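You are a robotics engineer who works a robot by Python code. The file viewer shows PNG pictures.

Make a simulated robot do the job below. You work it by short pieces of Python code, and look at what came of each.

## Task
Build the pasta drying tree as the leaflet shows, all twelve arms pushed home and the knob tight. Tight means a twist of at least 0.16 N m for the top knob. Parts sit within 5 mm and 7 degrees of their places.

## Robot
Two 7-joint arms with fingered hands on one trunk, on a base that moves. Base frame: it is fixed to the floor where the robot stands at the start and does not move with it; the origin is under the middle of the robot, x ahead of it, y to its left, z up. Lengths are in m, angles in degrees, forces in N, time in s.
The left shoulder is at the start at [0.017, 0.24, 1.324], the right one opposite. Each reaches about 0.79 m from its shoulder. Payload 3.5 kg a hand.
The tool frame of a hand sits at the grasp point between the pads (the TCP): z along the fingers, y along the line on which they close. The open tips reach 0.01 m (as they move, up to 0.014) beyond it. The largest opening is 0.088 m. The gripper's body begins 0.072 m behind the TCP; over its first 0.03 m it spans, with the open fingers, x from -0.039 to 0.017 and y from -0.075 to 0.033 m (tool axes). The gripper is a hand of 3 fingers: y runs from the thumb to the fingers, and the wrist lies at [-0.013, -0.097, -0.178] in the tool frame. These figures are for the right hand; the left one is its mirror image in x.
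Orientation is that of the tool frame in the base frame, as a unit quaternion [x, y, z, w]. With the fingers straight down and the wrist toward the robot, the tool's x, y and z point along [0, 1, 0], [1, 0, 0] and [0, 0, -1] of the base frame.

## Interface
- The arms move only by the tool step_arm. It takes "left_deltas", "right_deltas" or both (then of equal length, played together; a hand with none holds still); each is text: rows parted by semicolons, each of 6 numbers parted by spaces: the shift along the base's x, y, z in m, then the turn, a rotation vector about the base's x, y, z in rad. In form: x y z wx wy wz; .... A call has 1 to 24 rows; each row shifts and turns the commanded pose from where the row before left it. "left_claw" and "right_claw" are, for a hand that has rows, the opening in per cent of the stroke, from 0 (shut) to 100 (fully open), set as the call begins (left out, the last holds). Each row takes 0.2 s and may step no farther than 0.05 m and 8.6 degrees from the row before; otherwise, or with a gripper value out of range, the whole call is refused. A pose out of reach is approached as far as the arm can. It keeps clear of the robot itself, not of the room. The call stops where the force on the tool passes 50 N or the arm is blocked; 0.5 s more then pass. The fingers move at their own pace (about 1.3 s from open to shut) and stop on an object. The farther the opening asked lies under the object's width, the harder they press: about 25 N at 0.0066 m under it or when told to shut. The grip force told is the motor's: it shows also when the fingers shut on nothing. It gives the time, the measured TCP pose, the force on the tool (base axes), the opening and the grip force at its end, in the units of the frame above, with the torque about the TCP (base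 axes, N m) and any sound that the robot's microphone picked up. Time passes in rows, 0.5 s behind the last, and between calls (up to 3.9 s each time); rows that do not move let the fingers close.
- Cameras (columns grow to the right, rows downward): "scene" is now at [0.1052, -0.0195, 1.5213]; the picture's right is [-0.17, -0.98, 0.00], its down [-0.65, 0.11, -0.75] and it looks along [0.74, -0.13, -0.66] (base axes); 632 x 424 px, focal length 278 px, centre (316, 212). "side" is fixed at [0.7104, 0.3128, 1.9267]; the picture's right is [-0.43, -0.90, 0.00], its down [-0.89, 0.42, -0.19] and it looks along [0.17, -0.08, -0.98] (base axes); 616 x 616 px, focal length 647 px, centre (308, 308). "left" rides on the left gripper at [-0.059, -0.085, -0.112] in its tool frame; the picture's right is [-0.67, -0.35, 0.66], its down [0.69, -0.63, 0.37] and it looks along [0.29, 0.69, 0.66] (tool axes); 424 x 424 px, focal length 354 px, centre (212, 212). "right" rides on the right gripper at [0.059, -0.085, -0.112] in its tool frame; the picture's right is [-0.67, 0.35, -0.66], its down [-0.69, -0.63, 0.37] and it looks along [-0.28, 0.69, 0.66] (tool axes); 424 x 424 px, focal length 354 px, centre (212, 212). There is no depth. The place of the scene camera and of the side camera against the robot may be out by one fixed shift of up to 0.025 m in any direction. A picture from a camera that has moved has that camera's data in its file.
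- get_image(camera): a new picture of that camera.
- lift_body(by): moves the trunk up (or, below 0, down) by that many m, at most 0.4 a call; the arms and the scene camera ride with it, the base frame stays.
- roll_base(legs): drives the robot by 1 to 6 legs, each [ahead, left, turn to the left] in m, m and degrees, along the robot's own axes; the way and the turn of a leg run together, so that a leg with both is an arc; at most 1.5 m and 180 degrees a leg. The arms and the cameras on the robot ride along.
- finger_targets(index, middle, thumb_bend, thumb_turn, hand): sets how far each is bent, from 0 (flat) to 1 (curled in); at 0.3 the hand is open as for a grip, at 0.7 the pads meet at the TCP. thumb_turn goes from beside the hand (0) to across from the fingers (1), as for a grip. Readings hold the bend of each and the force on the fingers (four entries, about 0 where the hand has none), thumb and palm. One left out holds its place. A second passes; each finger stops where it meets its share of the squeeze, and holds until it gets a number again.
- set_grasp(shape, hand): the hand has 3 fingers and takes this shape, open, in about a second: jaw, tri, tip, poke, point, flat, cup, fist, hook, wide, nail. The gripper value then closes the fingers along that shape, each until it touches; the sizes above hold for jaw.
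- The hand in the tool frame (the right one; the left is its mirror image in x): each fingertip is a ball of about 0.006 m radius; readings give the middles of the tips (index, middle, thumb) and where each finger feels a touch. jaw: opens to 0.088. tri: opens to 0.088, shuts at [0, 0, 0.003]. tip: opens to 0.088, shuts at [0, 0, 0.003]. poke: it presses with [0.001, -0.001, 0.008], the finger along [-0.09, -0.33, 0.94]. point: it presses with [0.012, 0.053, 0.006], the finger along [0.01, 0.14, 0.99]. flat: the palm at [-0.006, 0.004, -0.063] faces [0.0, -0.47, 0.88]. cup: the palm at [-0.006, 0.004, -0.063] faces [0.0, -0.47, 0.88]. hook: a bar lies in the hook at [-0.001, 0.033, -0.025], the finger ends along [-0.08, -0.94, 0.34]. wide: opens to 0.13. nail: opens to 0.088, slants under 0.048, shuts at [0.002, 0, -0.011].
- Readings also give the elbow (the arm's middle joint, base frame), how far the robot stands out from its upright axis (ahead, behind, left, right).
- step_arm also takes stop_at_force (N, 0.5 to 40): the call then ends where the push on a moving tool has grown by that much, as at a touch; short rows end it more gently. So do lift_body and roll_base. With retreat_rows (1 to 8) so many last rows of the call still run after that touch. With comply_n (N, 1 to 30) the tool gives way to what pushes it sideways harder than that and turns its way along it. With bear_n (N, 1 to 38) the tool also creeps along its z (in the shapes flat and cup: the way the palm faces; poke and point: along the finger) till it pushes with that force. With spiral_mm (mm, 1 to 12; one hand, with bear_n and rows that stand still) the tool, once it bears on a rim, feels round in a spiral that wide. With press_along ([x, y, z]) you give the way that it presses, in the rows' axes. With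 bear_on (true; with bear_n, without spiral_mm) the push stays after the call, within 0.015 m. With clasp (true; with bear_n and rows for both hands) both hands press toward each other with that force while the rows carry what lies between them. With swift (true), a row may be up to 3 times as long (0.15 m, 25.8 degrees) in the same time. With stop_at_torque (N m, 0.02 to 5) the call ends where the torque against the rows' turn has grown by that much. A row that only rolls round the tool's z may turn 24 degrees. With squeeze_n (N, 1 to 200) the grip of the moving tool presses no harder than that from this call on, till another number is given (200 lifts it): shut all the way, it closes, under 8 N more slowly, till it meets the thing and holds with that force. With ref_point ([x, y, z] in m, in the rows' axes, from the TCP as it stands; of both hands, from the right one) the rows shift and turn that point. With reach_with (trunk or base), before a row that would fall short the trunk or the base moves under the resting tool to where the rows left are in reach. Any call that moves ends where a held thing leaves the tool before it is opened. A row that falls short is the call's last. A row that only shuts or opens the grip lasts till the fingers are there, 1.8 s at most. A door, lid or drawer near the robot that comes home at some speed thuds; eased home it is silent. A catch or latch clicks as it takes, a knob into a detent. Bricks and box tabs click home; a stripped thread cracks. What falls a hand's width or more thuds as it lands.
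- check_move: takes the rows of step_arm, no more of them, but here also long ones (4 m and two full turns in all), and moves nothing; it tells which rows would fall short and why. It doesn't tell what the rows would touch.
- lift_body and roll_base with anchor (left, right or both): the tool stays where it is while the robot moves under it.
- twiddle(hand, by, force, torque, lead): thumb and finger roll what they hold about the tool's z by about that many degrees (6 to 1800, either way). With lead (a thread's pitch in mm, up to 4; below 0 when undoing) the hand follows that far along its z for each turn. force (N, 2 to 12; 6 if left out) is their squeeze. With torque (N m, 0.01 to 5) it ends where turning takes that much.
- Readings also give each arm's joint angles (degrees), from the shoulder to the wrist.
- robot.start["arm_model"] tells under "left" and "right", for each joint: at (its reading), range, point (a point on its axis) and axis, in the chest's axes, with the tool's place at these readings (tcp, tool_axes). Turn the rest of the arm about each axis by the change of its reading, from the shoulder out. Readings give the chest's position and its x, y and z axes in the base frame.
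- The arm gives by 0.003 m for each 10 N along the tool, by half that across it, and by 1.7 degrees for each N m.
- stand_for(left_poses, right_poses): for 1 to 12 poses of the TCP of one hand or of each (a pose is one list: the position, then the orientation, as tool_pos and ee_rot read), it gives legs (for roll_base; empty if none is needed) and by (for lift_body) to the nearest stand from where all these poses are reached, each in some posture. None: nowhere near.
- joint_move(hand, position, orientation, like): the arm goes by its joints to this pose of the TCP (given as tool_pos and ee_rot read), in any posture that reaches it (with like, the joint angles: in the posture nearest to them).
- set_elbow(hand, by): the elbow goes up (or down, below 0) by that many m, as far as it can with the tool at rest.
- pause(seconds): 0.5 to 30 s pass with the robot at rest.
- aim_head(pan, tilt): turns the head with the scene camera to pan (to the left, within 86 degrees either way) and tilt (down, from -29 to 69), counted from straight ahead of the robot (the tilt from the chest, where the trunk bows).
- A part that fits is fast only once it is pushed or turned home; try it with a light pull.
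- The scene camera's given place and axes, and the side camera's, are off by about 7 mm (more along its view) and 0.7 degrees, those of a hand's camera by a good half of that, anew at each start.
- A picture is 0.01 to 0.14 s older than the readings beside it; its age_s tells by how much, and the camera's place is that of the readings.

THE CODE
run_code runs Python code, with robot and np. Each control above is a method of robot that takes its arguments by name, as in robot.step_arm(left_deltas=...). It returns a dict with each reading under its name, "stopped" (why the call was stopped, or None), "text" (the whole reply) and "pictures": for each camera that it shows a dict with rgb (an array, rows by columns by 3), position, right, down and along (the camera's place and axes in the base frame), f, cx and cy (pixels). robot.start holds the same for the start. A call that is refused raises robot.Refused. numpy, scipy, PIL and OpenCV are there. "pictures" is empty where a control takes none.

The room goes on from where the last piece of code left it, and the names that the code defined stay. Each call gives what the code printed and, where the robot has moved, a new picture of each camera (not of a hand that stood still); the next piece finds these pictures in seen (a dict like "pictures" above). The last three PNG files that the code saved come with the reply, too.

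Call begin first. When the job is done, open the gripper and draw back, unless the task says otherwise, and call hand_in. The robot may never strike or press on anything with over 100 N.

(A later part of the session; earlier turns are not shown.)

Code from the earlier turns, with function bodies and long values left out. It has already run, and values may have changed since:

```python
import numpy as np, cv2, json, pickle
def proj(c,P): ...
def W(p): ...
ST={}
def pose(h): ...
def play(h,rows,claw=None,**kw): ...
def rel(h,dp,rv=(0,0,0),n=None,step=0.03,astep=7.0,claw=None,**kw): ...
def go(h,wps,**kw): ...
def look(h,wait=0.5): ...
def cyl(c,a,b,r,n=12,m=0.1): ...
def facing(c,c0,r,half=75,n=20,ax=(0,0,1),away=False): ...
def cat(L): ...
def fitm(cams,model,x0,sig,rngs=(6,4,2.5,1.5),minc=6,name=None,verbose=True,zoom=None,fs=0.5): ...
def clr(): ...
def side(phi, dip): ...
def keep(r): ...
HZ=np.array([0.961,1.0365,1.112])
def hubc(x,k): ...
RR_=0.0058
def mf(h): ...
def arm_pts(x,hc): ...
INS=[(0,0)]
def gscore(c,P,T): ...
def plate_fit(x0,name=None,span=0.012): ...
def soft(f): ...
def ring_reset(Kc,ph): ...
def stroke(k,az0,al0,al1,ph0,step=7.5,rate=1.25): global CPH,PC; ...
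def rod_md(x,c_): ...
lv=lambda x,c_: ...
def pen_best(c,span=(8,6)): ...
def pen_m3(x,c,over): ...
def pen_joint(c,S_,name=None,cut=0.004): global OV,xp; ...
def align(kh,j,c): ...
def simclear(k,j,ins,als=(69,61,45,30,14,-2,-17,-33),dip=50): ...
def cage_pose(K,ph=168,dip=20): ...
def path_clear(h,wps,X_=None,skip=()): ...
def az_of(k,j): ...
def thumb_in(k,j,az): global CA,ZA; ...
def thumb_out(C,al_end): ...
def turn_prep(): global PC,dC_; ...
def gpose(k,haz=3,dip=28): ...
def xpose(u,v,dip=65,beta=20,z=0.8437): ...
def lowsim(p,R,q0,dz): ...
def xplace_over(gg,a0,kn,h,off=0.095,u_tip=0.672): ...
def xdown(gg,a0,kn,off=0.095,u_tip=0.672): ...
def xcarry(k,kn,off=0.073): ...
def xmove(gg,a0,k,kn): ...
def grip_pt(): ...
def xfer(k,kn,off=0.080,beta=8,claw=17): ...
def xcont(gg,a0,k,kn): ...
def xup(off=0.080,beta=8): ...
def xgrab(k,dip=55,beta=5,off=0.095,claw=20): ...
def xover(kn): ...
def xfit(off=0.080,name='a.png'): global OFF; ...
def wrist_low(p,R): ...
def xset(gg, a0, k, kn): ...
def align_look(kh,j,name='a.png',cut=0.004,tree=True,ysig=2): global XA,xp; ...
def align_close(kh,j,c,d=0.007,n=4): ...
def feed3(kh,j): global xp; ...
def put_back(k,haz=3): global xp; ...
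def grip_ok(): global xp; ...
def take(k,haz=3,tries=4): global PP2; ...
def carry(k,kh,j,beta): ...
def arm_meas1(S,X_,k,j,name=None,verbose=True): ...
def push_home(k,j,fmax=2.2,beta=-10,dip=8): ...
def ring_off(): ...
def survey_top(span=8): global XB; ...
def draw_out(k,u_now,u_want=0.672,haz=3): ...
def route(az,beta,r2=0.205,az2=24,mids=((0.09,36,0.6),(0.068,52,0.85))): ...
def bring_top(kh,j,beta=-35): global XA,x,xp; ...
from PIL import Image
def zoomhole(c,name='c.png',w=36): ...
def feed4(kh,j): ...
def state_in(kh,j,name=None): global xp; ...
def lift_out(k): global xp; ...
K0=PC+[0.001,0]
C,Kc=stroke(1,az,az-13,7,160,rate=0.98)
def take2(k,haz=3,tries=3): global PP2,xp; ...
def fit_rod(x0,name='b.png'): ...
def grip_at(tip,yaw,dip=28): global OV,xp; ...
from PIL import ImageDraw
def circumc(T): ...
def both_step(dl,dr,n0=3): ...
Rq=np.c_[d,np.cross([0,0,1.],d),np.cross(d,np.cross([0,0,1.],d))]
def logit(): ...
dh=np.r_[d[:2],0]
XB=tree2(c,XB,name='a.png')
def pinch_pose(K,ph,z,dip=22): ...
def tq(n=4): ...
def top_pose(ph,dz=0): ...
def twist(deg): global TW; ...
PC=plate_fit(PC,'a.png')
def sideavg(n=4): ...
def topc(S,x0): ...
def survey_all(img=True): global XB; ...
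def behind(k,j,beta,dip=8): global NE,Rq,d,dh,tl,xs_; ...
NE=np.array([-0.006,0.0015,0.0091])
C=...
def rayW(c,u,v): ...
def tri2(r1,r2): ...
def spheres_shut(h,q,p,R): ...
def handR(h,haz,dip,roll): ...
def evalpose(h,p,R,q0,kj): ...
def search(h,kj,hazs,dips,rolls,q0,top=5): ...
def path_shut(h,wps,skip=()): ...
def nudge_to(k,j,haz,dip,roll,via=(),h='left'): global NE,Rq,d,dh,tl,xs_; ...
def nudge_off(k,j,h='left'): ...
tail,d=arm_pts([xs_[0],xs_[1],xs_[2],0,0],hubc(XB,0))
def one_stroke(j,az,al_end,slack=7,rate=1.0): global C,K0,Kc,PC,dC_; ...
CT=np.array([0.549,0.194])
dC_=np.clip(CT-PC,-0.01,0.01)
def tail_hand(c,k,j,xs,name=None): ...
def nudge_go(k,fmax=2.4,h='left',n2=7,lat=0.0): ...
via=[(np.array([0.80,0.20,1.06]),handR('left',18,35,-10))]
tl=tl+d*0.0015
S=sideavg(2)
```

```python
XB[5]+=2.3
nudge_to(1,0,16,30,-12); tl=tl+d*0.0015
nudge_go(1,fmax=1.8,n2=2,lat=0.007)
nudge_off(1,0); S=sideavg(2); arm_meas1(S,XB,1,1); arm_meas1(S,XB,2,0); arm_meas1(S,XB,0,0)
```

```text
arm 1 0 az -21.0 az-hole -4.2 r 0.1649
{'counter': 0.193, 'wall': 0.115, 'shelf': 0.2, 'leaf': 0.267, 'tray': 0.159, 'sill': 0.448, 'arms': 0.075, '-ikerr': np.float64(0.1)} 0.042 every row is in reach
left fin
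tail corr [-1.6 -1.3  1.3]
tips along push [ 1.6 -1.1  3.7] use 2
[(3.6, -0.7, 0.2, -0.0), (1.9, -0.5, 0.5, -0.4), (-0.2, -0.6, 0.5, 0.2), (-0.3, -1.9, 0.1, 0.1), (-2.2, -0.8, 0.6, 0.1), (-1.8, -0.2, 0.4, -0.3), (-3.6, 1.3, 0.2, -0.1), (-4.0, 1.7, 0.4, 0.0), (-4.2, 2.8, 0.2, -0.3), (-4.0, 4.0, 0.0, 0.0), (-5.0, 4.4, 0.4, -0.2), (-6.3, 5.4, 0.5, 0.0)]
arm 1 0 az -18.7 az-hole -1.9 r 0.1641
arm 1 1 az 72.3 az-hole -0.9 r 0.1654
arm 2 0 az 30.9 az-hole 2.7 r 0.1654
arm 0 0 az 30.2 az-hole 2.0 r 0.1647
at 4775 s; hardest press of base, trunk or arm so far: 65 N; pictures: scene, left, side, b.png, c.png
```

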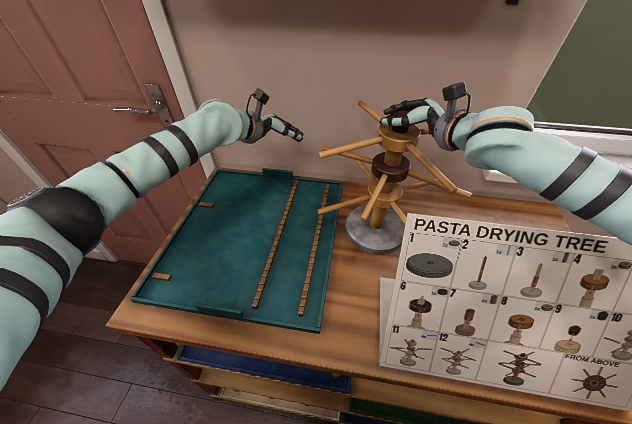

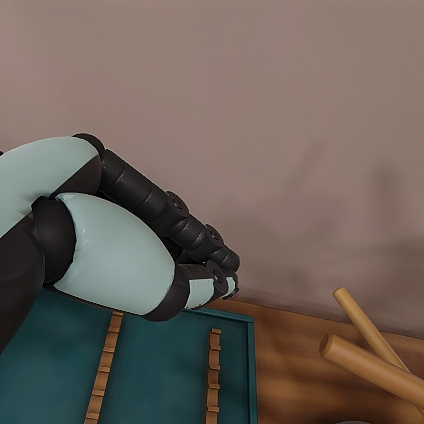

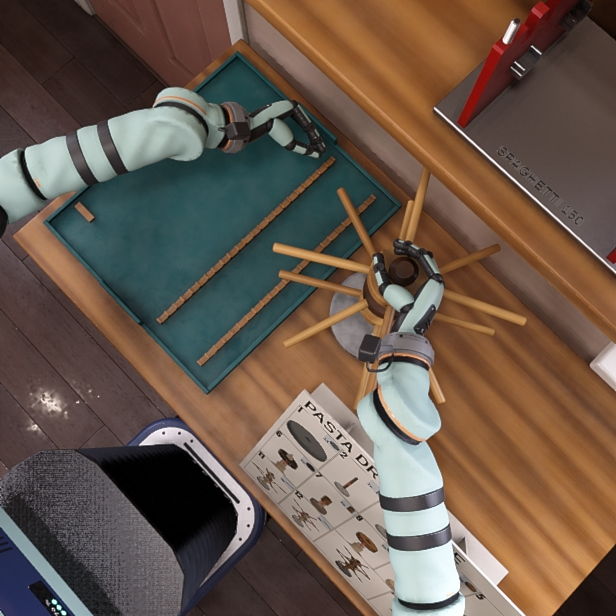

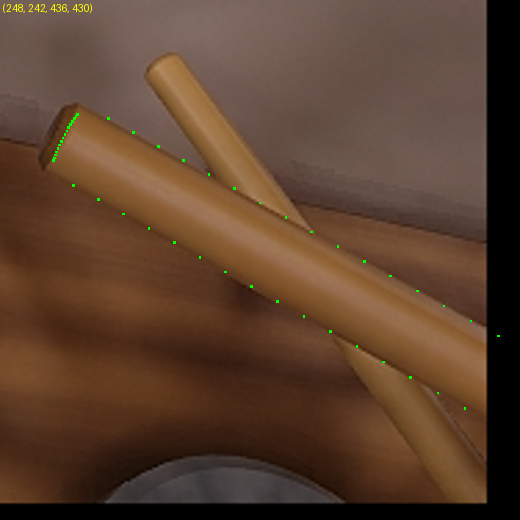

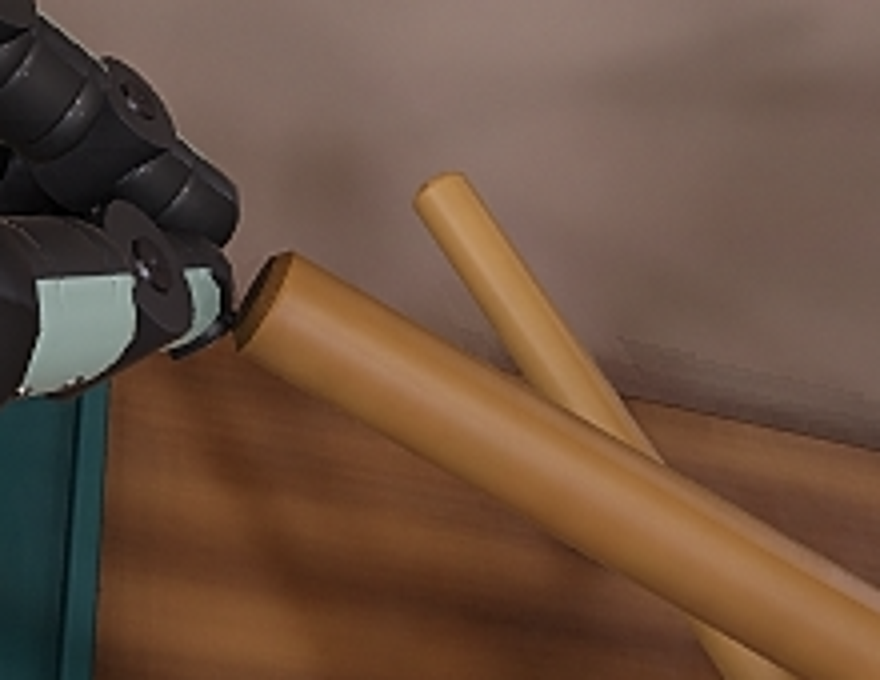

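```python
w=[(np.array([0.80,0.22,1.07]),side(18,48)),(np.array([0.80,0.30,1.05]),side(15,45))]; m=path_clear('left',w); print(m); assert m[0]>0.02
soft(lambda: go('left',w,claw=60,squeeze_n=200,stop_at_force=3)); print(ST['left_joint angles'],ST['left_fingertips'])
XB[5]+=1.0
one_stroke(1,72.3,12.5,slack=10)
```

```text
(0.055, (0, np.float64(0.12), 0.012))
[44.2, 75.2, -44.5, 113.7, 66.7, -41.9, 100.3] [[-0.0053, 0.0323, 0.0025], [0.0093, 0.0326, 0.0025], [-0.0009, -0.0329, 0.0024]]
entry clearance (0.028, (2, np.float64(0.6), 0.022)) (0.022, (2, np.float64(0.8), 0.012))
[0.0, 0.0, 0.0, 0.1, 0.0, 0.1] [57.2, 26.7, -48.2, 105.0, 64.2, -109.1, 166.7]
69 ph 165 L [-0.  -0.1 -0.3] 0.0 R [ 0.  0. -0.] [0. 0. 0. 0.] plate [0.5428 0.1928]
62 ph 165 L [-0.5  2.1  0.9] 2.2 R [-0.  -0.1  0.2] [0.  0.1 0.  0.1] plate [0.543  0.1928]
57 ph 160 L [1.4 5.  2.4] 6.1 R [ 0.7 -0.9  0. ] [0.5 0.6 1.5 0.1] plate [0.5443 0.1946]
50 ph 153 L [1.2 4.1 1.5] 4.3 R [ 0.6 -1.4 -0.2] [0.3 0.9 1.4 0. ] plate [0.5494 0.1936]
42 ph 145 L [0.5 5.4 2.3] 6.1 R [ 0.6 -3.1 -1.1] [0.4 2.9 1.8 0.1] plate [0.5539 0.1903]
35 ph 138 L [-2.   6.6  1.4] 6.5 R [ 0.7 -4.9  0.8] [4.  2.4 6.  0. ] plate [0.5515 0.1907]
27 ph 130 L [-1.3  6.2  1.1] 5.2 R [ 1.  -3.1  1.4] [1.2 1.5 1.8 0. ] plate [0.5525 0.1899]
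20 ph 123 L [0.7 5.8 0.1] 5.8 R [-1.2 -3.7  0.8] [1.4 2.2 1.  0. ] plate [0.5529 0.19  ]
12 ph 115 L [ 0.2  4.8 -0.6] 4.8 R [-1.3 -4.  -0.2] [3.3 3.6 3.4 0.1] plate [0.5526 0.1895]
  ring 165 [0.  0.  0.  0.1] [ 0.2  0.7 -0.4] 0.0162
(0.068, (0, np.float64(0.2), 0.012))
plate [0.5525 0.1889] [-0.0035  0.0051]
left {'counter': 0.216, 'wall': 0.275, 'shelf': 0.277, 'leaf': 0.263, 'tray': 0.182, 'post': 0.215, 'sill': 0.582} elbow [1.08 0.66 1.14]
right {'counter': 0.288, 'wall': 0.16, 'shelf': 0.158, 'leaf': 0.055, 'tray': 0.286, 'post': -0.003, 'sill': 0.309} elbow [0.22 0.51 1.17]
arm 0 0 az -18.3 az-hole 4.3 r 0.1650
arm 0 1 az 70.6 az-hole 3.2 r 0.1670
arm 1 1 az 19.1 az-hole -3.3 r 0.1666
arm 2 0 az -16.2 az-hole 6.4 r 0.1658
arm 2 1 az 72.0 az-hole 4.6 r 0.1661
at 4830 s; hardest press of base, trunk or arm so far: 65 N; pictures: scene, right, left, side
```

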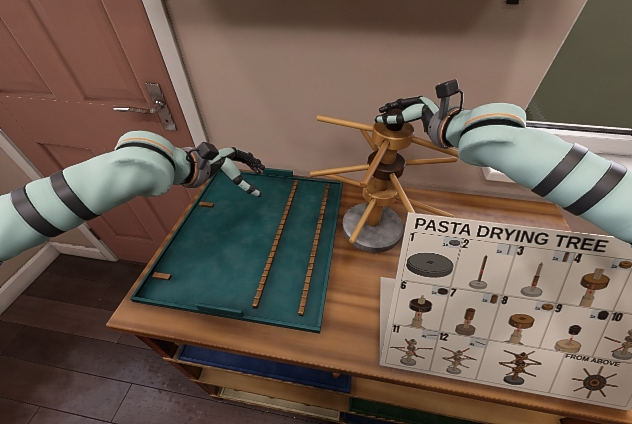

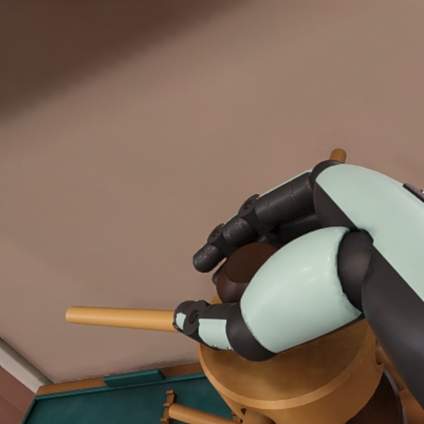

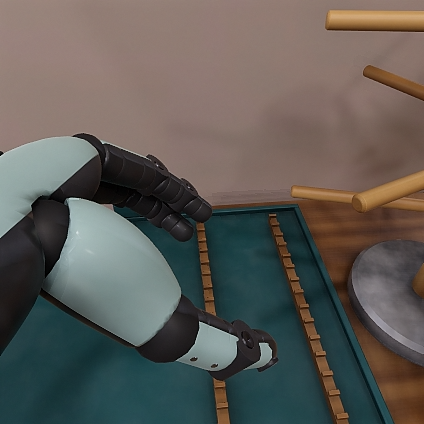

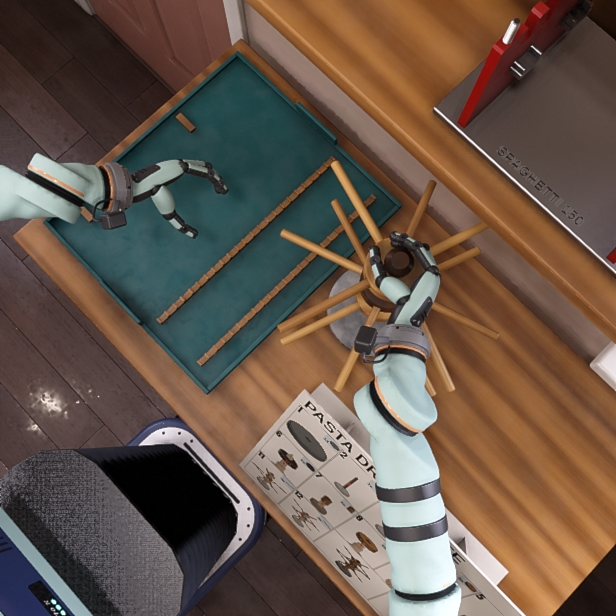

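```python
XB[5]+=3.5
one_stroke(1,19.1,-29,slack=7)
```

```text
entry clearance (0.06, (3, np.float64(0.33), 0.022)) (0.019, (2, np.float64(1.0), 0.012))
[0.0, 0.0, 0.0, 0.1, 0.0, 0.0] [56.3, 43.7, -45.4, 96.1, 60.5, -76.5, 124.6]
16 ph 165 L [0.2 0.3 0.1] 0.5 R [-0.1  0.  -0.1] [0.  0.1 0.1 0. ] plate [0.5525 0.1891]
12 ph 165 L [ 0.7  4.4 -0.1] 4.5 R [ 0.  -1.   0.1] [0.4 0.5 0.  0. ] plate [0.5531 0.1886]
7 ph 160 L [ 0.2  5.6 -0.4] 6.0 R [ 0.1 -4.4  1.4] [3.1 2.2 0.1 0. ] plate [0.5545 0.1856]
-0 ph 153 L [-1.1  6.3 -0.6] 6.1 R [-0.4 -6.2  3.1] [3.8 2.8 0.  0.1] plate [0.5507 0.1843]
-7 ph 146 L [-0.3  6.2 -0.7] 5.8 R [-1.3 -5.4  1.7] [2.4 2.8 0.  0. ] plate [0.5503 0.1776]
-15 ph 138 L [ 0.4  5.4 -0.8] 5.4 R [-1.  -4.5  1.6] [0.9 4.  0.  0. ] plate [0.549  0.1815]
-22 ph 131 L [-1.4  5.3  0. ] 5.2 R [-0.2 -4.7  1. ] [1.  4.2 0.  0.1] plate [0.546  0.1894]
-29 ph 124 L [-0.1  5.8  0.1] 5.4 R [-1.4 -4.8  0.2] [1.4 3.7 0.  0. ] plate [0.5456 0.1944]
  ring 165 [0.  0.  0.1 0. ] [ 1.  -0.2  0.1] 0.0147
(0.073, (0, np.float64(0.17), 0.012))
plate [0.5451 0.1938] [0.0039 0.0002]
left {'counter': 0.217, 'wall': 0.274, 'shelf': 0.276, 'leaf': 0.263, 'tray': 0.183, 'post': 0.216, 'sill': 0.583} elbow [1.08 0.66 1.14]
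right {'counter': 0.292, 'wall': 0.165, 'shelf': 0.16, 'leaf': 0.057, 'tray': 0.288, 'post': -0.001, 'sill': 0.307} elbow [0.21 0.52 1.17]
arm 0 1 az 26.8 az-hole 0.9 r 0.1677
arm 1 1 az -25.0 az-hole -5.9 r 0.1672
arm 1 2 az 64.5 az-hole -6.4 r 0.1661
arm 2 1 az 27.8 az-hole 1.9 r 0.1679
at 4874 s; hardest press of base, trunk or arm so far: 65 N; pictures: scene, right, side
```

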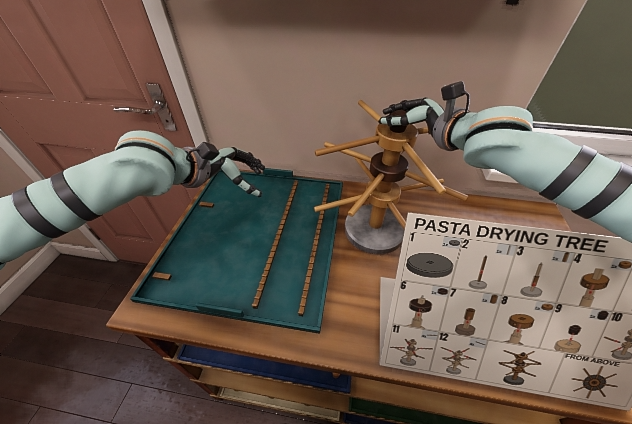

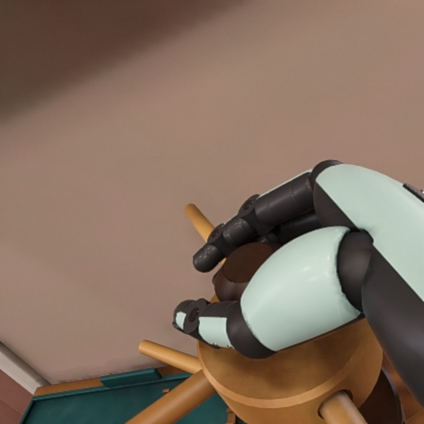

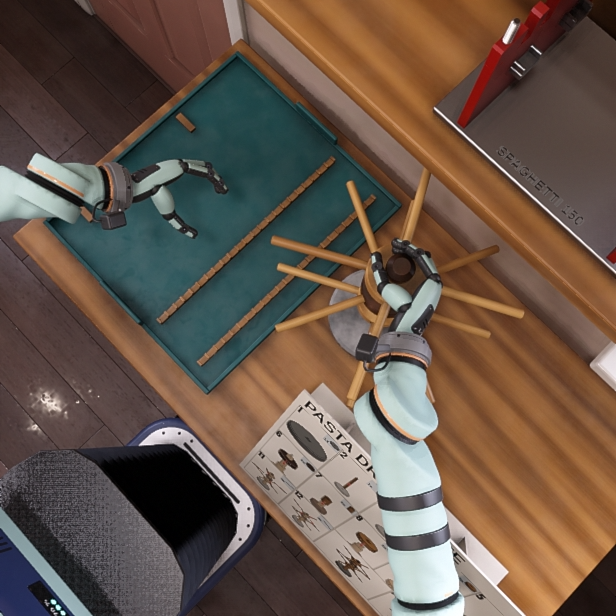

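```python
XB[5]+=1.0
nudge_to(0,1,26,18,-10,[(np.array([0.80,0.31,1.0]),handR('left',22,28,-6))])
nudge_go(0,fmax=2.4,n2=7)
nudge_off(0,1); clr()
```

```text
arm 0 1 az 26.8 az-hole -0.1 r 0.1677
{'counter': 0.115, 'wall': 0.282, 'shelf': 0.289, 'leaf': 0.214, 'tray': 0.081, 'sill': 0.492, 'arms': 0.115, '-ikerr': np.float64(0.1)} 0.049 every row is in reach
left fin
tail corr [-3.3  1.9  1.9]
tips along push [ 4.4 -0.2  2.7] use 0
[(1.6, 1.3, 1.6, 1.0), (1.3, 0.9, 1.6, 0.7), (1.3, 0.9, 2.1, 0.9), (-0.4, 0.0, 2.3, 1.1), (-1.0, 1.2, 3.1, 1.2), (-1.2, 1.2, 3.8, 1.2), (-1.4, 1.6, 2.4, 1.0), (-1.5, 4.0, 2.1, 0.8), (-1.7, 4.4, 2.0, 0.6), (-3.5, 5.1, 0.9, -0.0), (-3.9, 6.2, 0.4, 0.1), (-4.9, 8.9, 1.1, 0.3), (-4.7, 8.4, 1.2, 0.3), (-6.4, 10.7, 1.7, 0.4), (-7.0, 10.6, 1.9, 0.3), (-7.5, 14.2, 2.8, 0.2)]
arm 0 1 az 29.0 az-hole 2.1 r 0.1638
left {'counter': 0.118, 'wall': 0.283, 'shelf': 0.366, 'leaf': 0.213, 'tray': 0.084, 'post': 0.162, 'sill': 0.541} elbow [0.99 0.71 0.99]
right {'counter': 0.29, 'wall': 0.165, 'shelf': 0.161, 'leaf': 0.056, 'tray': 0.287, 'post': -0.002, 'sill': 0.307} elbow [0.21 0.52 1.17]
at 4908 s; hardest press of base, trunk or arm so far: 65 N; pictures: scene, left, side, b.png, c.png
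```

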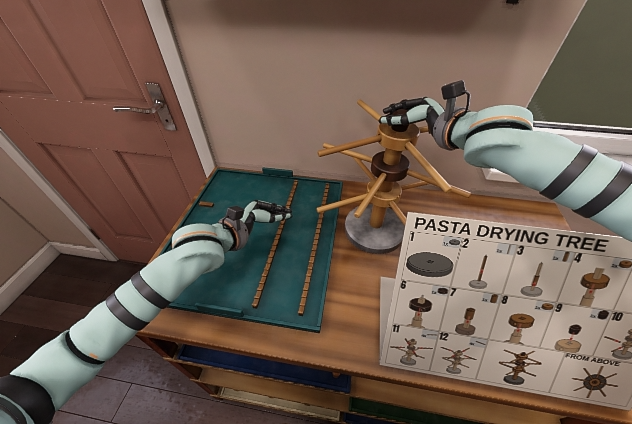

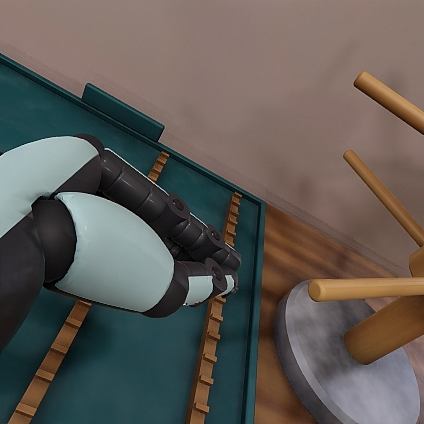

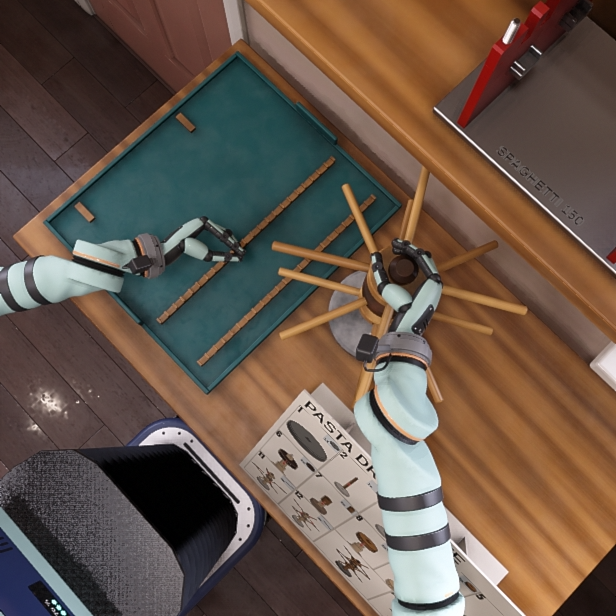

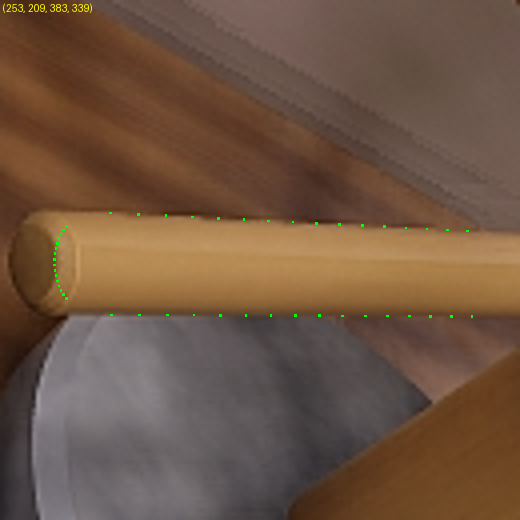

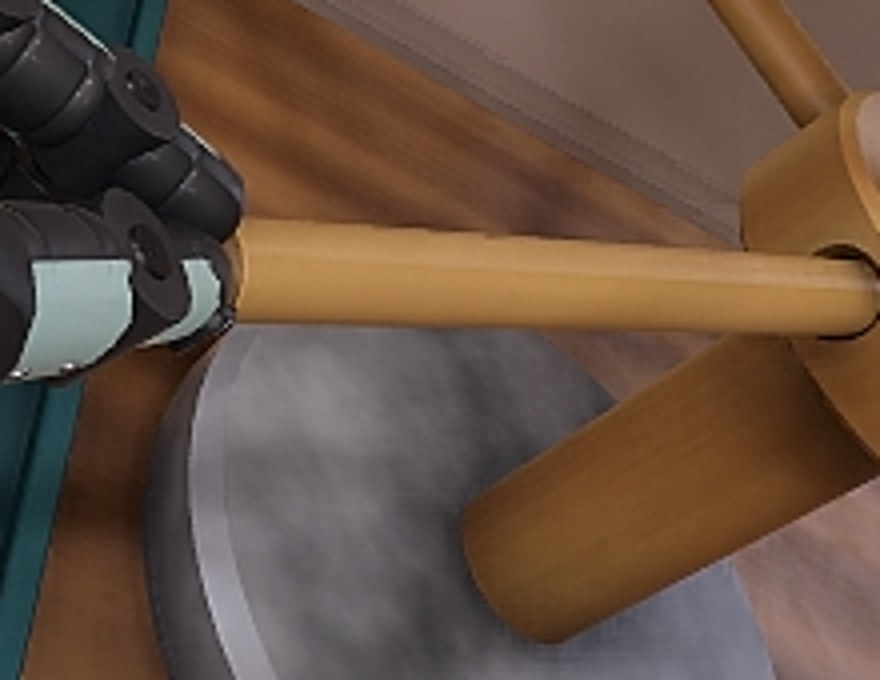

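```python
def tail_hand(c,k,j,xs,name=None):
    hc=hubc(XB,k); tail,d=arm_pts([xs[0],xs[1],xs[2],0,0],hc); e1=np.cross([0,0,1.],d); e1/=np.linalg.norm(e1); e2=np.cross(d,e1)
    rd=tail-c['position']; rd/=np.linalg.norm(rd); f1=np.cross(rd,d); f1/=np.linalg.norm(f1); f2=np.cross(f1,rd); f2*=np.sign(f2@d)
    def parts(y,c_):
        t=tail+f1*y[0]+f2*y[1]; dd=d+f1*y[2]; dd/=np.linalg.norm(dd); e3=np.cross(f1,dd); e3*=np.sign(e3@rd)
        an=np.radians(np.linspace(-50,50,14)); rr=RR_-0.0009
        P=t+rr*(np.outer(np.cos(an),e3)+np.outer(np.sin(an),f1)); T=-np.outer(np.sin(an),e3)+np.outer(np.cos(an),f1)
        return cyl(c_,t-dd*0.008,t-dd*0.07,RR_,16,0.02),(P,T)
    best=max((gscore(c,*parts([y0,0,g_],c)[0]),y0,g_) for y0 in np.arange(-0.005,0.0051,0.0003) for g_ in (-0.02,-0.01,0,0.01,0.02))
    ys=np.arange(-0.005,0.0051,0.0002); sc=np.array([gscore(c,*parts([best[1],y1,best[2]],c)[1]) for y1 in ys])
    pk=[i for i in range(1,len(ys)-1) if sc[i]>=sc[i-1] and sc[i]>=sc[i+1] and sc[i]>0.55*sc.max()]
    y=[best[1],ys[pk[-1]],best[2]]; t=tail+f1*y[0]+f2*y[1]; print('peaks',[(round(ys[i]*1000,1),round(sc[i],1)) for i in pk],'tail corr',(np.array([d,e1,e2])@(t-tail)*1000).round(1))
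    P,_=cat(list(parts(y,c))); u=proj(c,t[None])[0]; x0,y0=int(u[0])-40,int(u[1])-40
    im=Image.fromarray(c['rgb']).crop((x0,y0,x0+120,y0+80)).resize((720,480),Image.BICUBIC); dr=ImageDraw.Draw(im)
    for q in proj(c,P): X,Y=(q[0]+0.5-x0)*6,(q[1]+0.5-y0)*6; dr.ellipse((X-1,Y-1,X+1,Y+1),fill=(0,255,0))
    im.save(name); return t,d
XB[5]+=2.0
nudge_to(2,1,28,14,-10,[(np.array([0.775,0.305,1.04]),handR('left',26,16,-10))]); clr()
```

```text
arm 2 1 az 30.3 az-hole 1.4 r 0.1647
{'counter': 0.136, 'wall': 0.293, 'shelf': 0.259, 'leaf': 0.19, 'tray': 0.102, 'sill': 0.507, 'arms': 0.054, '-ikerr': np.float64(0.1)} 0.046 every row is in reach
left fin
peaks [(np.float64(-1.2), np.float32(9.2))] tail corr [-0.9  0.6  0.5]
tips along push [3.9 0.9 1.1] use 0
left {'counter': 0.154, 'wall': 0.271, 'shelf': 0.259, 'leaf': 0.166, 'tray': 0.161, 'post': 0.121, 'sill': 0.517} elbow [0.98 0.64 1.01]
right {'counter': 0.291, 'wall': 0.165, 'shelf': 0.16, 'leaf': 0.056, 'tray': 0.288, 'post': -0.001, 'sill': 0.307} elbow [0.21 0.52 1.17]
at 4918 s; hardest press of base, trunk or arm so far: 65 N; pictures: scene, left, side, b.png
```

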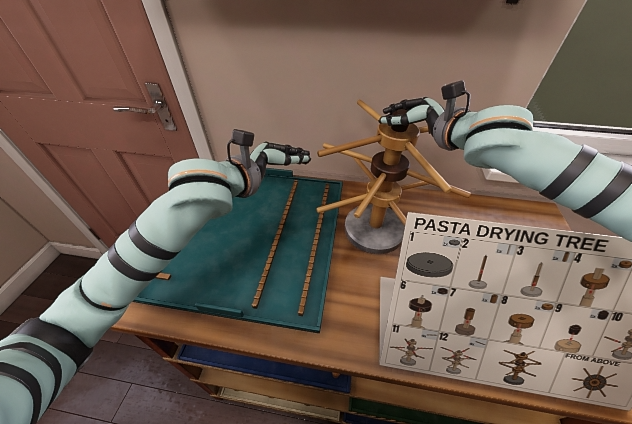

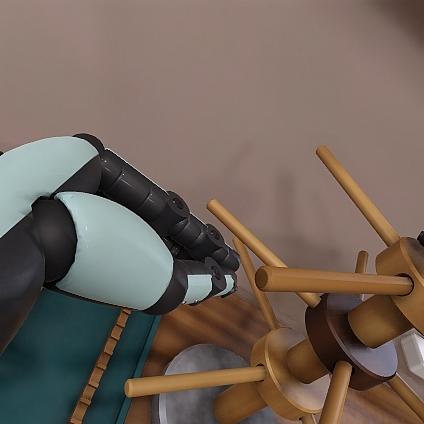

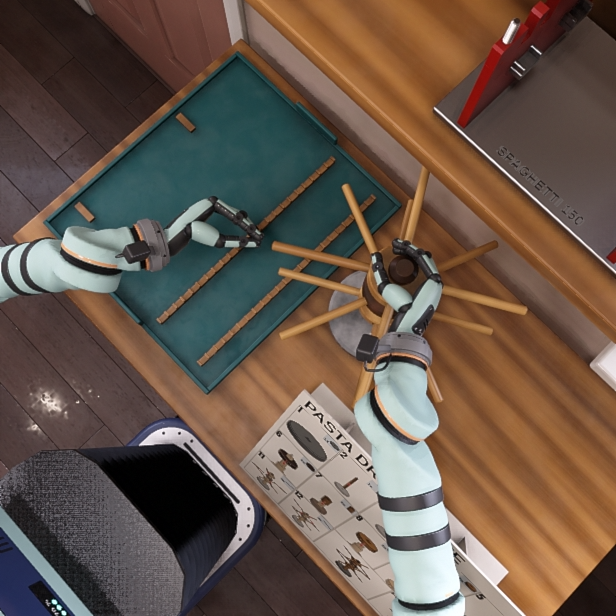

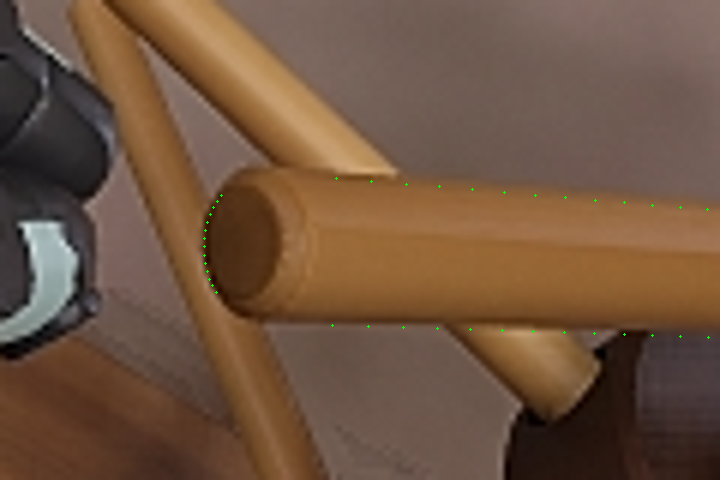

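```python
nudge_go(2,fmax=1.5,n2=6); nudge_off(2,1)
nudge_to(1,1,16,30,-12,[(np.array([0.80,0.24,1.09]),handR('left',20,24,-10)),(np.array([0.79,0.17,1.06]),handR('left',18,30,-10))]); clr()
```

```text
[(0.9, -0.7, -0.1, 0.3), (0.9, -0.7, 0.3, 0.1), (-0.1, -1.7, 0.3, 0.2), (-2.6, -1.3, 0.2, 0.0), (-3.9, 0.5, 0.5, 0.4), (-4.6, 0.5, 0.5, 0.1), (-3.1, 1.9, 0.1, 0.0), (-5.2, 2.6, 0.3, -0.0), (-6.6, 4.9, 0.1, 0.0), (-6.7, 4.2, 0.2, 0.1), (-7.9, 3.9, 0.7, 0.1), (-8.7, 5.2, 0.7, 0.2), (-9.3, 6.7, 0.7, -0.2), (-10.7, 6.4, 1.0, -0.2), (-11.9, 9.0, 1.2, -0.2), (-12.8, 8.1, 1.1, -0.2)]
arm 2 1 az 29.9 az-hole 1.0 r 0.1635
arm 1 1 az -23.0 az-hole -6.9 r 0.1651
{'counter': 0.183, 'wall': 0.109, 'shelf': 0.196, 'leaf': 0.227, 'tray': 0.159, 'sill': 0.447, 'arms': 0.05, '-ikerr': np.float64(0.1)} 0.043 every row is in reach
left fin
peaks [(np.float64(-1.2), np.float32(8.0))] tail corr [-1.2 -0.7  0.7]
tips along push [ 2.1 -0.9  4.1] use 2
left {'counter': 0.19, 'wall': 0.099, 'shelf': 0.208, 'leaf': 0.266, 'tray': 0.156, 'post': 0.108, 'sill': 0.451} elbow [0.92 0.53 1.1 ]
right {'counter': 0.29, 'wall': 0.165, 'shelf': 0.161, 'leaf': 0.055, 'tray': 0.288, 'post': -0.001, 'sill': 0.306} elbow [0.21 0.52 1.17]
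at 4962 s; hardest press of base, trunk or arm so far: 65 N; pictures: scene, left, side, c.png, b.png
```

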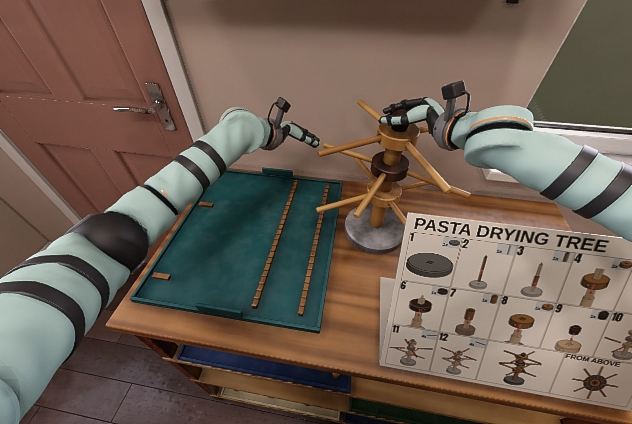

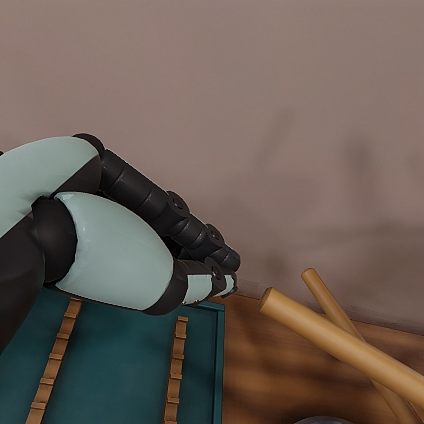

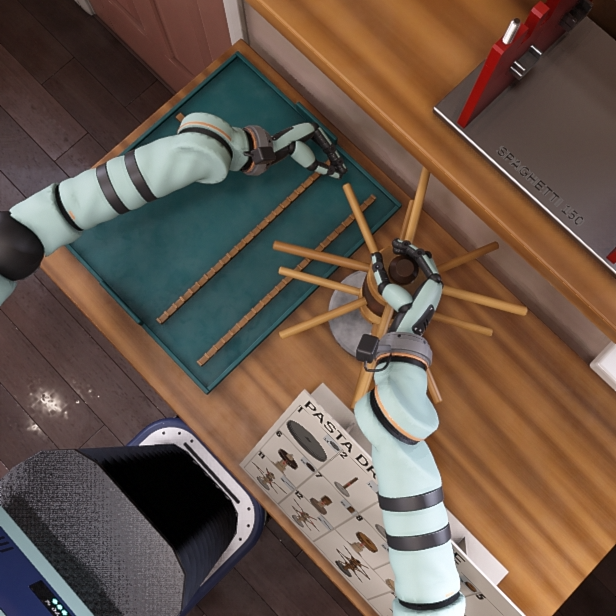

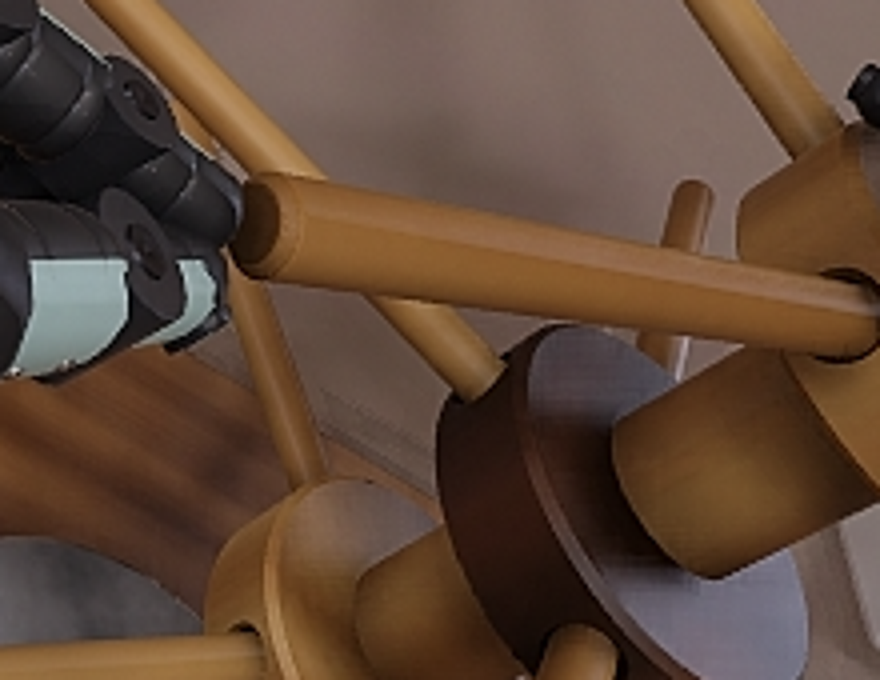

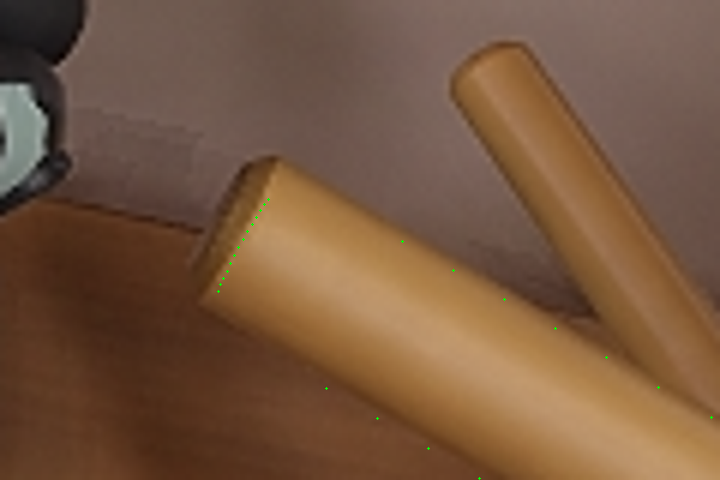

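```python
tl=tl+d*0.0018
nudge_go(1,fmax=1.8,n2=5,lat=0.0075)
nudge_off(1,1); S=sideavg(2); arm_meas1(S,XB,1,2); arm_meas1(S,XB,2,1); arm_meas1(S,XB,0,1)
```

```text
[(1.6, -1.3, -0.1, -0.1), (1.1, -0.8, -0.2, 0.4), (0.8, -0.4, 0.5, 0.0), (-0.5, 0.4, 0.8, 0.1), (-1.2, -1.0, 0.1, 0.5), (-1.9, -0.3, 0.2, 0.0), (-2.8, 2.3, 0.3, -0.2), (-3.1, 1.4, 0.5, 0.0), (-3.7, 4.2, 0.4, -0.0), (-4.0, 5.3, 0.1, 0.1), (-4.7, 5.1, 0.1, 0.2), (-7.2, 5.7, 0.1, 0.0), (-7.6, 7.2, 0.4, 0.2), (-9.3, 6.9, 0.0, -0.3), (-10.2, 8.5, 0.1, 0.1)]
arm 1 1 az -20.2 az-hole -4.1 r 0.1638
arm 1 2 az 68.5 az-hole -5.4 r 0.1643
arm 2 1 az 29.6 az-hole 0.7 r 0.1634
arm 0 1 az 28.2 az-hole -0.7 r 0.1637
at 4989 s; hardest press of base, trunk or arm so far: 65 N; pictures: scene, left, side, c.png
```

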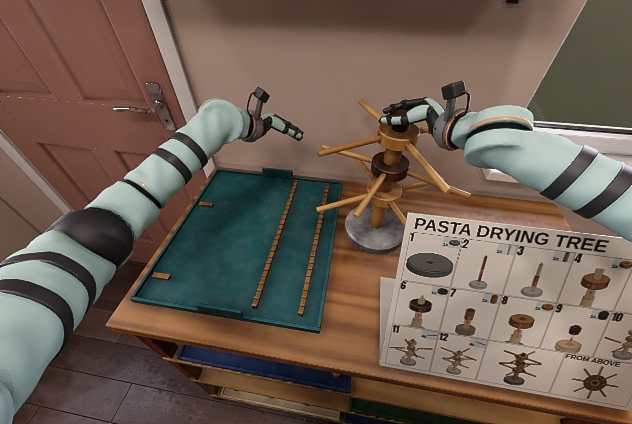

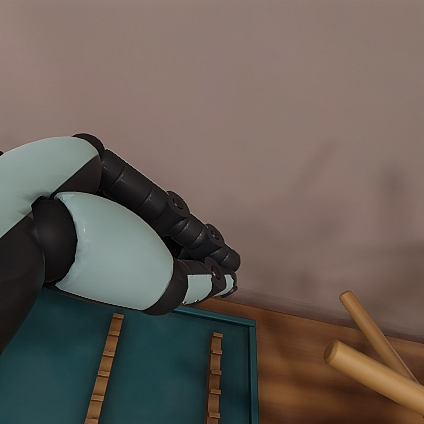

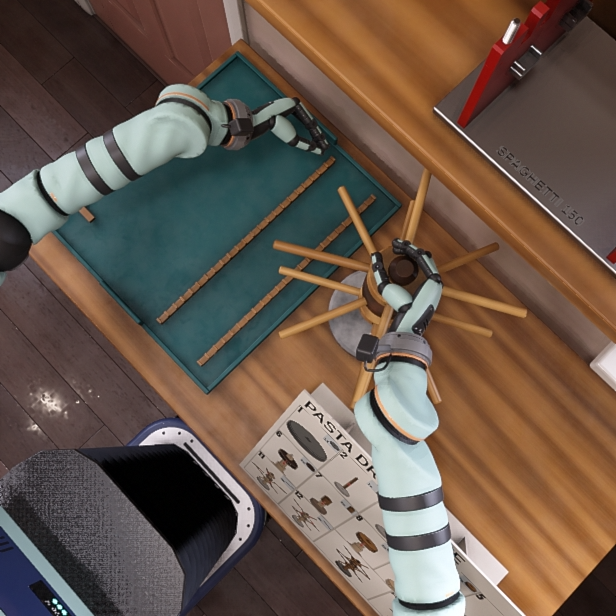

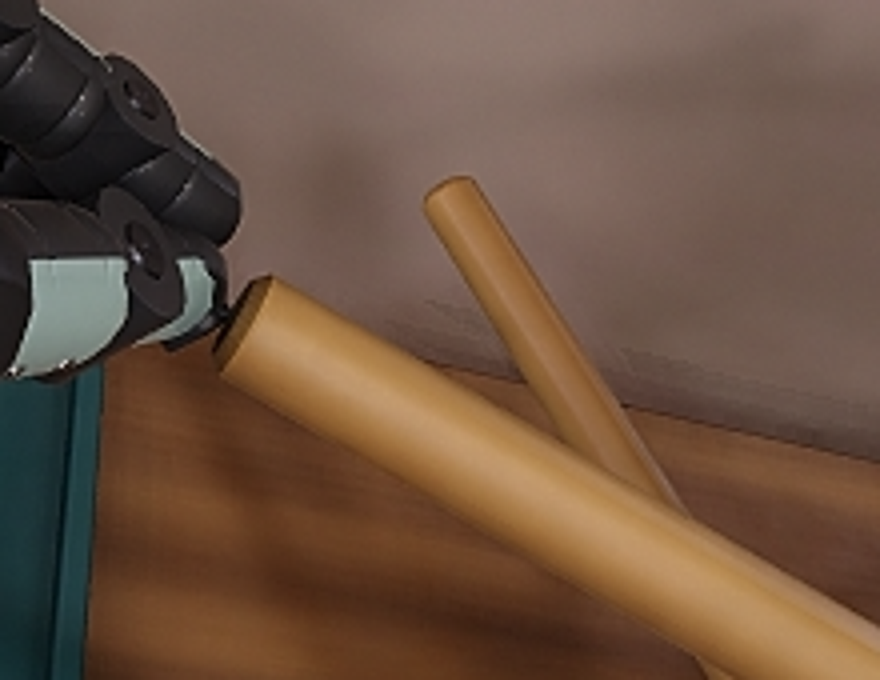

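```python
w=[(np.array([0.80,0.22,1.07]),side(18,48)),(np.array([0.80,0.30,1.05]),side(15,45))]; m=path_clear('left',w); print(m); assert m[0]>0.02
soft(lambda: go('left',w,claw=60,squeeze_n=200,stop_at_force=3)); print(ST['left_joint angles'],ST['left_fingertips'])
if ST['left_elbow'][2]<1.13: keep(robot.set_elbow(hand='left',by=float(1.17-ST['left_elbow'][2])))
one_stroke(2,68.5,10,slack=9)
```

```text
(0.049, (0, np.float64(0.12), 0.012))
[32.6, 64.4, -25.2, 113.2, 71.7, -55.4, 91.5] [[-0.0044, 0.0322, 0.0037], [0.0095, 0.0328, 0.0025], [0.0002, -0.0327, 0.0027]]
entry clearance (0.022, (2, np.float64(0.8), 0.022)) (0.019, (2, np.float64(1.0), 0.012))
[0.0, 0.0, 0.1, 0.0, 0.1, 0.0] [59.8, 30.8, -52.5, 106.4, 63.9, -106.3, 167.7]
66 ph 165 L [-0.1 -0.3  0.5] 0.2 R [ 0.5  0.2 -0. ] [0.1 0.  0.  0.1] plate [0.5451 0.1937]
60 ph 165 L [-0.1  2.3  0.8] 2.8 R [0.2 0.1 0. ] [0.1 0.  0.1 0.2] plate [0.5453 0.1938]
54 ph 160 L [0.9 5.  2.2] 5.9 R [ 1.1 -1.4 -0.6] [0.  1.1 0.7 0. ] plate [0.5473 0.1958]
47 ph 153 L [1.6 5.2 3. ] 5.9 R [ 0.8 -1.4  0.2] [0.1 1.7 2.  0.1] plate [0.553  0.1938]
40 ph 145 L [0.3 5.3 2.2] 5.6 R [ 2.1 -3.8  0.1] [0.5 2.6 3.6 0. ] plate [0.5567 0.1877]
32 ph 138 L [-1.9  6.4  1.5] 6.7 R [ 0.8 -4.6  0.8] [1.  4.5 4.5 0.1] plate [0.5526 0.1831]
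25 ph 130 L [-0.2  5.2  0.3] 4.8 R [-0.7 -4.  -1.6] [1.4 4.6 2.5 0.1] plate [0.5512 0.1917]
17 ph 123 L [-0.   5.1 -1.3] 4.8 R [-0.4 -3.2 -0.2] [0.2 2.9 1.2 0. ] plate [0.5523 0.1917]
10 ph 116 L [ 0.4  5.6 -0.3] 5.4 R [-0.9 -4.4 -0.4] [0.5 3.4 0.1 0. ] plate [0.552  0.1913]
  ring 165 [0. 0. 0. 0.] [-0.4 -0.1  0.5] 0.0159
(0.067, (0, np.float64(0.2), 0.016))
plate [0.5517 0.1905] [-0.0027  0.0035]
left {'counter': 0.219, 'wall': 0.273, 'shelf': 0.274, 'leaf': 0.263, 'tray': 0.185, 'post': 0.215, 'sill': 0.582} elbow [1.07 0.66 1.13]
right {'counter': 0.291, 'wall': 0.16, 'shelf': 0.16, 'leaf': 0.054, 'tray': 0.284, 'post': -0.005, 'sill': 0.309} elbow [0.22 0.51 1.17]
arm 0 1 az -21.7 az-hole 3.4 r 0.1652
arm 0 2 az 67.6 az-hole 2.7 r 0.1671
arm 1 2 az 15.7 az-hole -4.2 r 0.1669
arm 2 1 az -19.7 az-hole 5.4 r 0.1660
arm 2 2 az 65.5 az-hole 0.6 r 0.1670
at 5046 s; hardest press of base, trunk or arm so far: 65 N; pictures: scene, right, left, side
```

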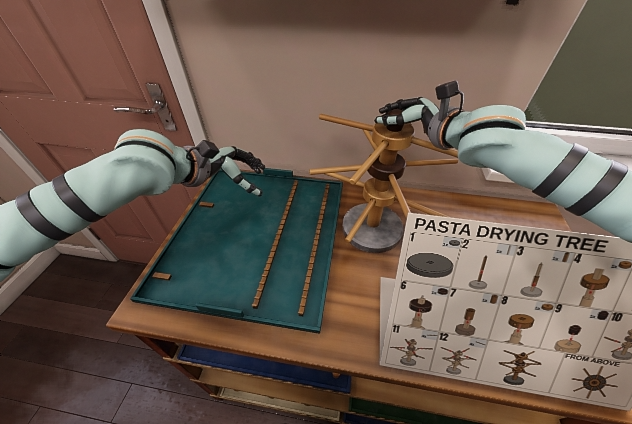

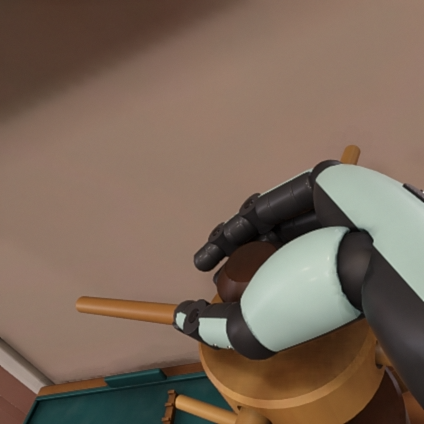

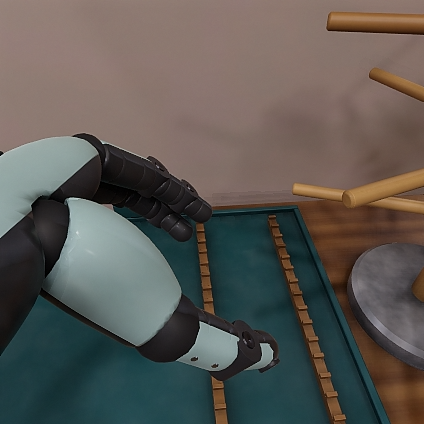

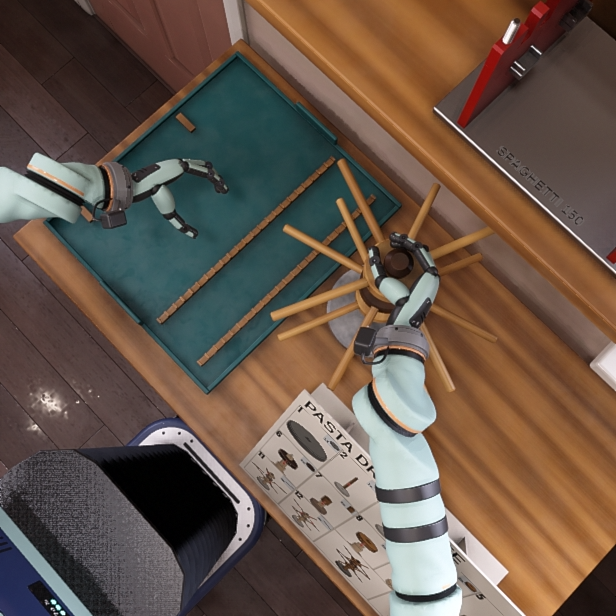

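```python
XB[5]+=2.5
one_stroke(2,15.7,-29,slack=7)
```

```text
entry clearance (0.063, (2, np.float64(1.0), 0.016)) (0.019, (2, np.float64(1.0), 0.012))
[0.0, 0.0, 0.1, 0.0, 0.0, 0.0] [55.0, 41.8, -42.1, 93.7, 60.8, -76.5, 119.8]
13 ph 165 L [ 0.5  0.8 -0.1] 0.7 R [-0.2 -0.1 -0. ] [0. 0. 0. 0.] plate [0.5517 0.1905]
9 ph 165 L [0.2 5.  0.2] 4.6 R [ 0.1 -1.4  0.4] [1.5 1.  0.  0.1] plate [0.5524 0.1907]
4 ph 160 L [0.2 4.5 0.2] 4.9 R [ 0.9 -2.4  2. ] [2.7 0.8 0.  0.1] plate [0.5543 0.1877]
-3 ph 153 L [-1.4  4.9 -0.7] 5.4 R [ 0.7 -5.4  3. ] [5.2 2.4 0.  0. ] plate [0.5517 0.1842]
-9 ph 147 L [-0.7  5.9 -0.7] 6.1 R [-1.3 -7.   4.5] [6.4 1.9 0.  0. ] plate [0.5512 0.1805]
-16 ph 140 L [-1.1  6.9  0. ] 6.6 R [-1.3 -5.5  4.7] [5.1 1.5 0.1 0. ] plate [0.5477 0.1845]
-22 ph 134 L [0.9 7.3 0.3] 7.2 R [-0.9 -5.4  4.2] [5.3 1.3 0.1 0.1] plate [0.5478 0.192 ]
-29 ph 127 L [ 0.7  5.3 -0.3] 5.0 R [ 0.4 -4.1  2.8] [4.  2.7 0.  0. ] plate [0.5451 0.1919]
  ring 165 [0. 0. 0. 0.] [ 0.4  0.4 -0.2] 0.0156
(0.074, (0, np.float64(0.17), 0.016))
plate [0.5451 0.1917] [0.0039 0.0023]
left {'counter': 0.219, 'wall': 0.273, 'shelf': 0.273, 'leaf': 0.261, 'tray': 0.185, 'post': 0.214, 'sill': 0.581} elbow [1.07 0.66 1.13]
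right {'counter': 0.294, 'wall': 0.163, 'shelf': 0.16, 'leaf': 0.056, 'tray': 0.288, 'post': -0.002, 'sill': 0.305} elbow [0.21 0.52 1.17]
arm 0 2 az 28.6 az-hole 2.7 r 0.1678
arm 1 2 az -23.9 az-hole -4.8 r 0.1667
arm 1 3 az 66.1 az-hole -4.8 r 0.1656
arm 2 2 az 26.3 az-hole 0.4 r 0.1684
at 5089 s; hardest press of base, trunk or arm so far: 65 N; pictures: scene, right, side
```

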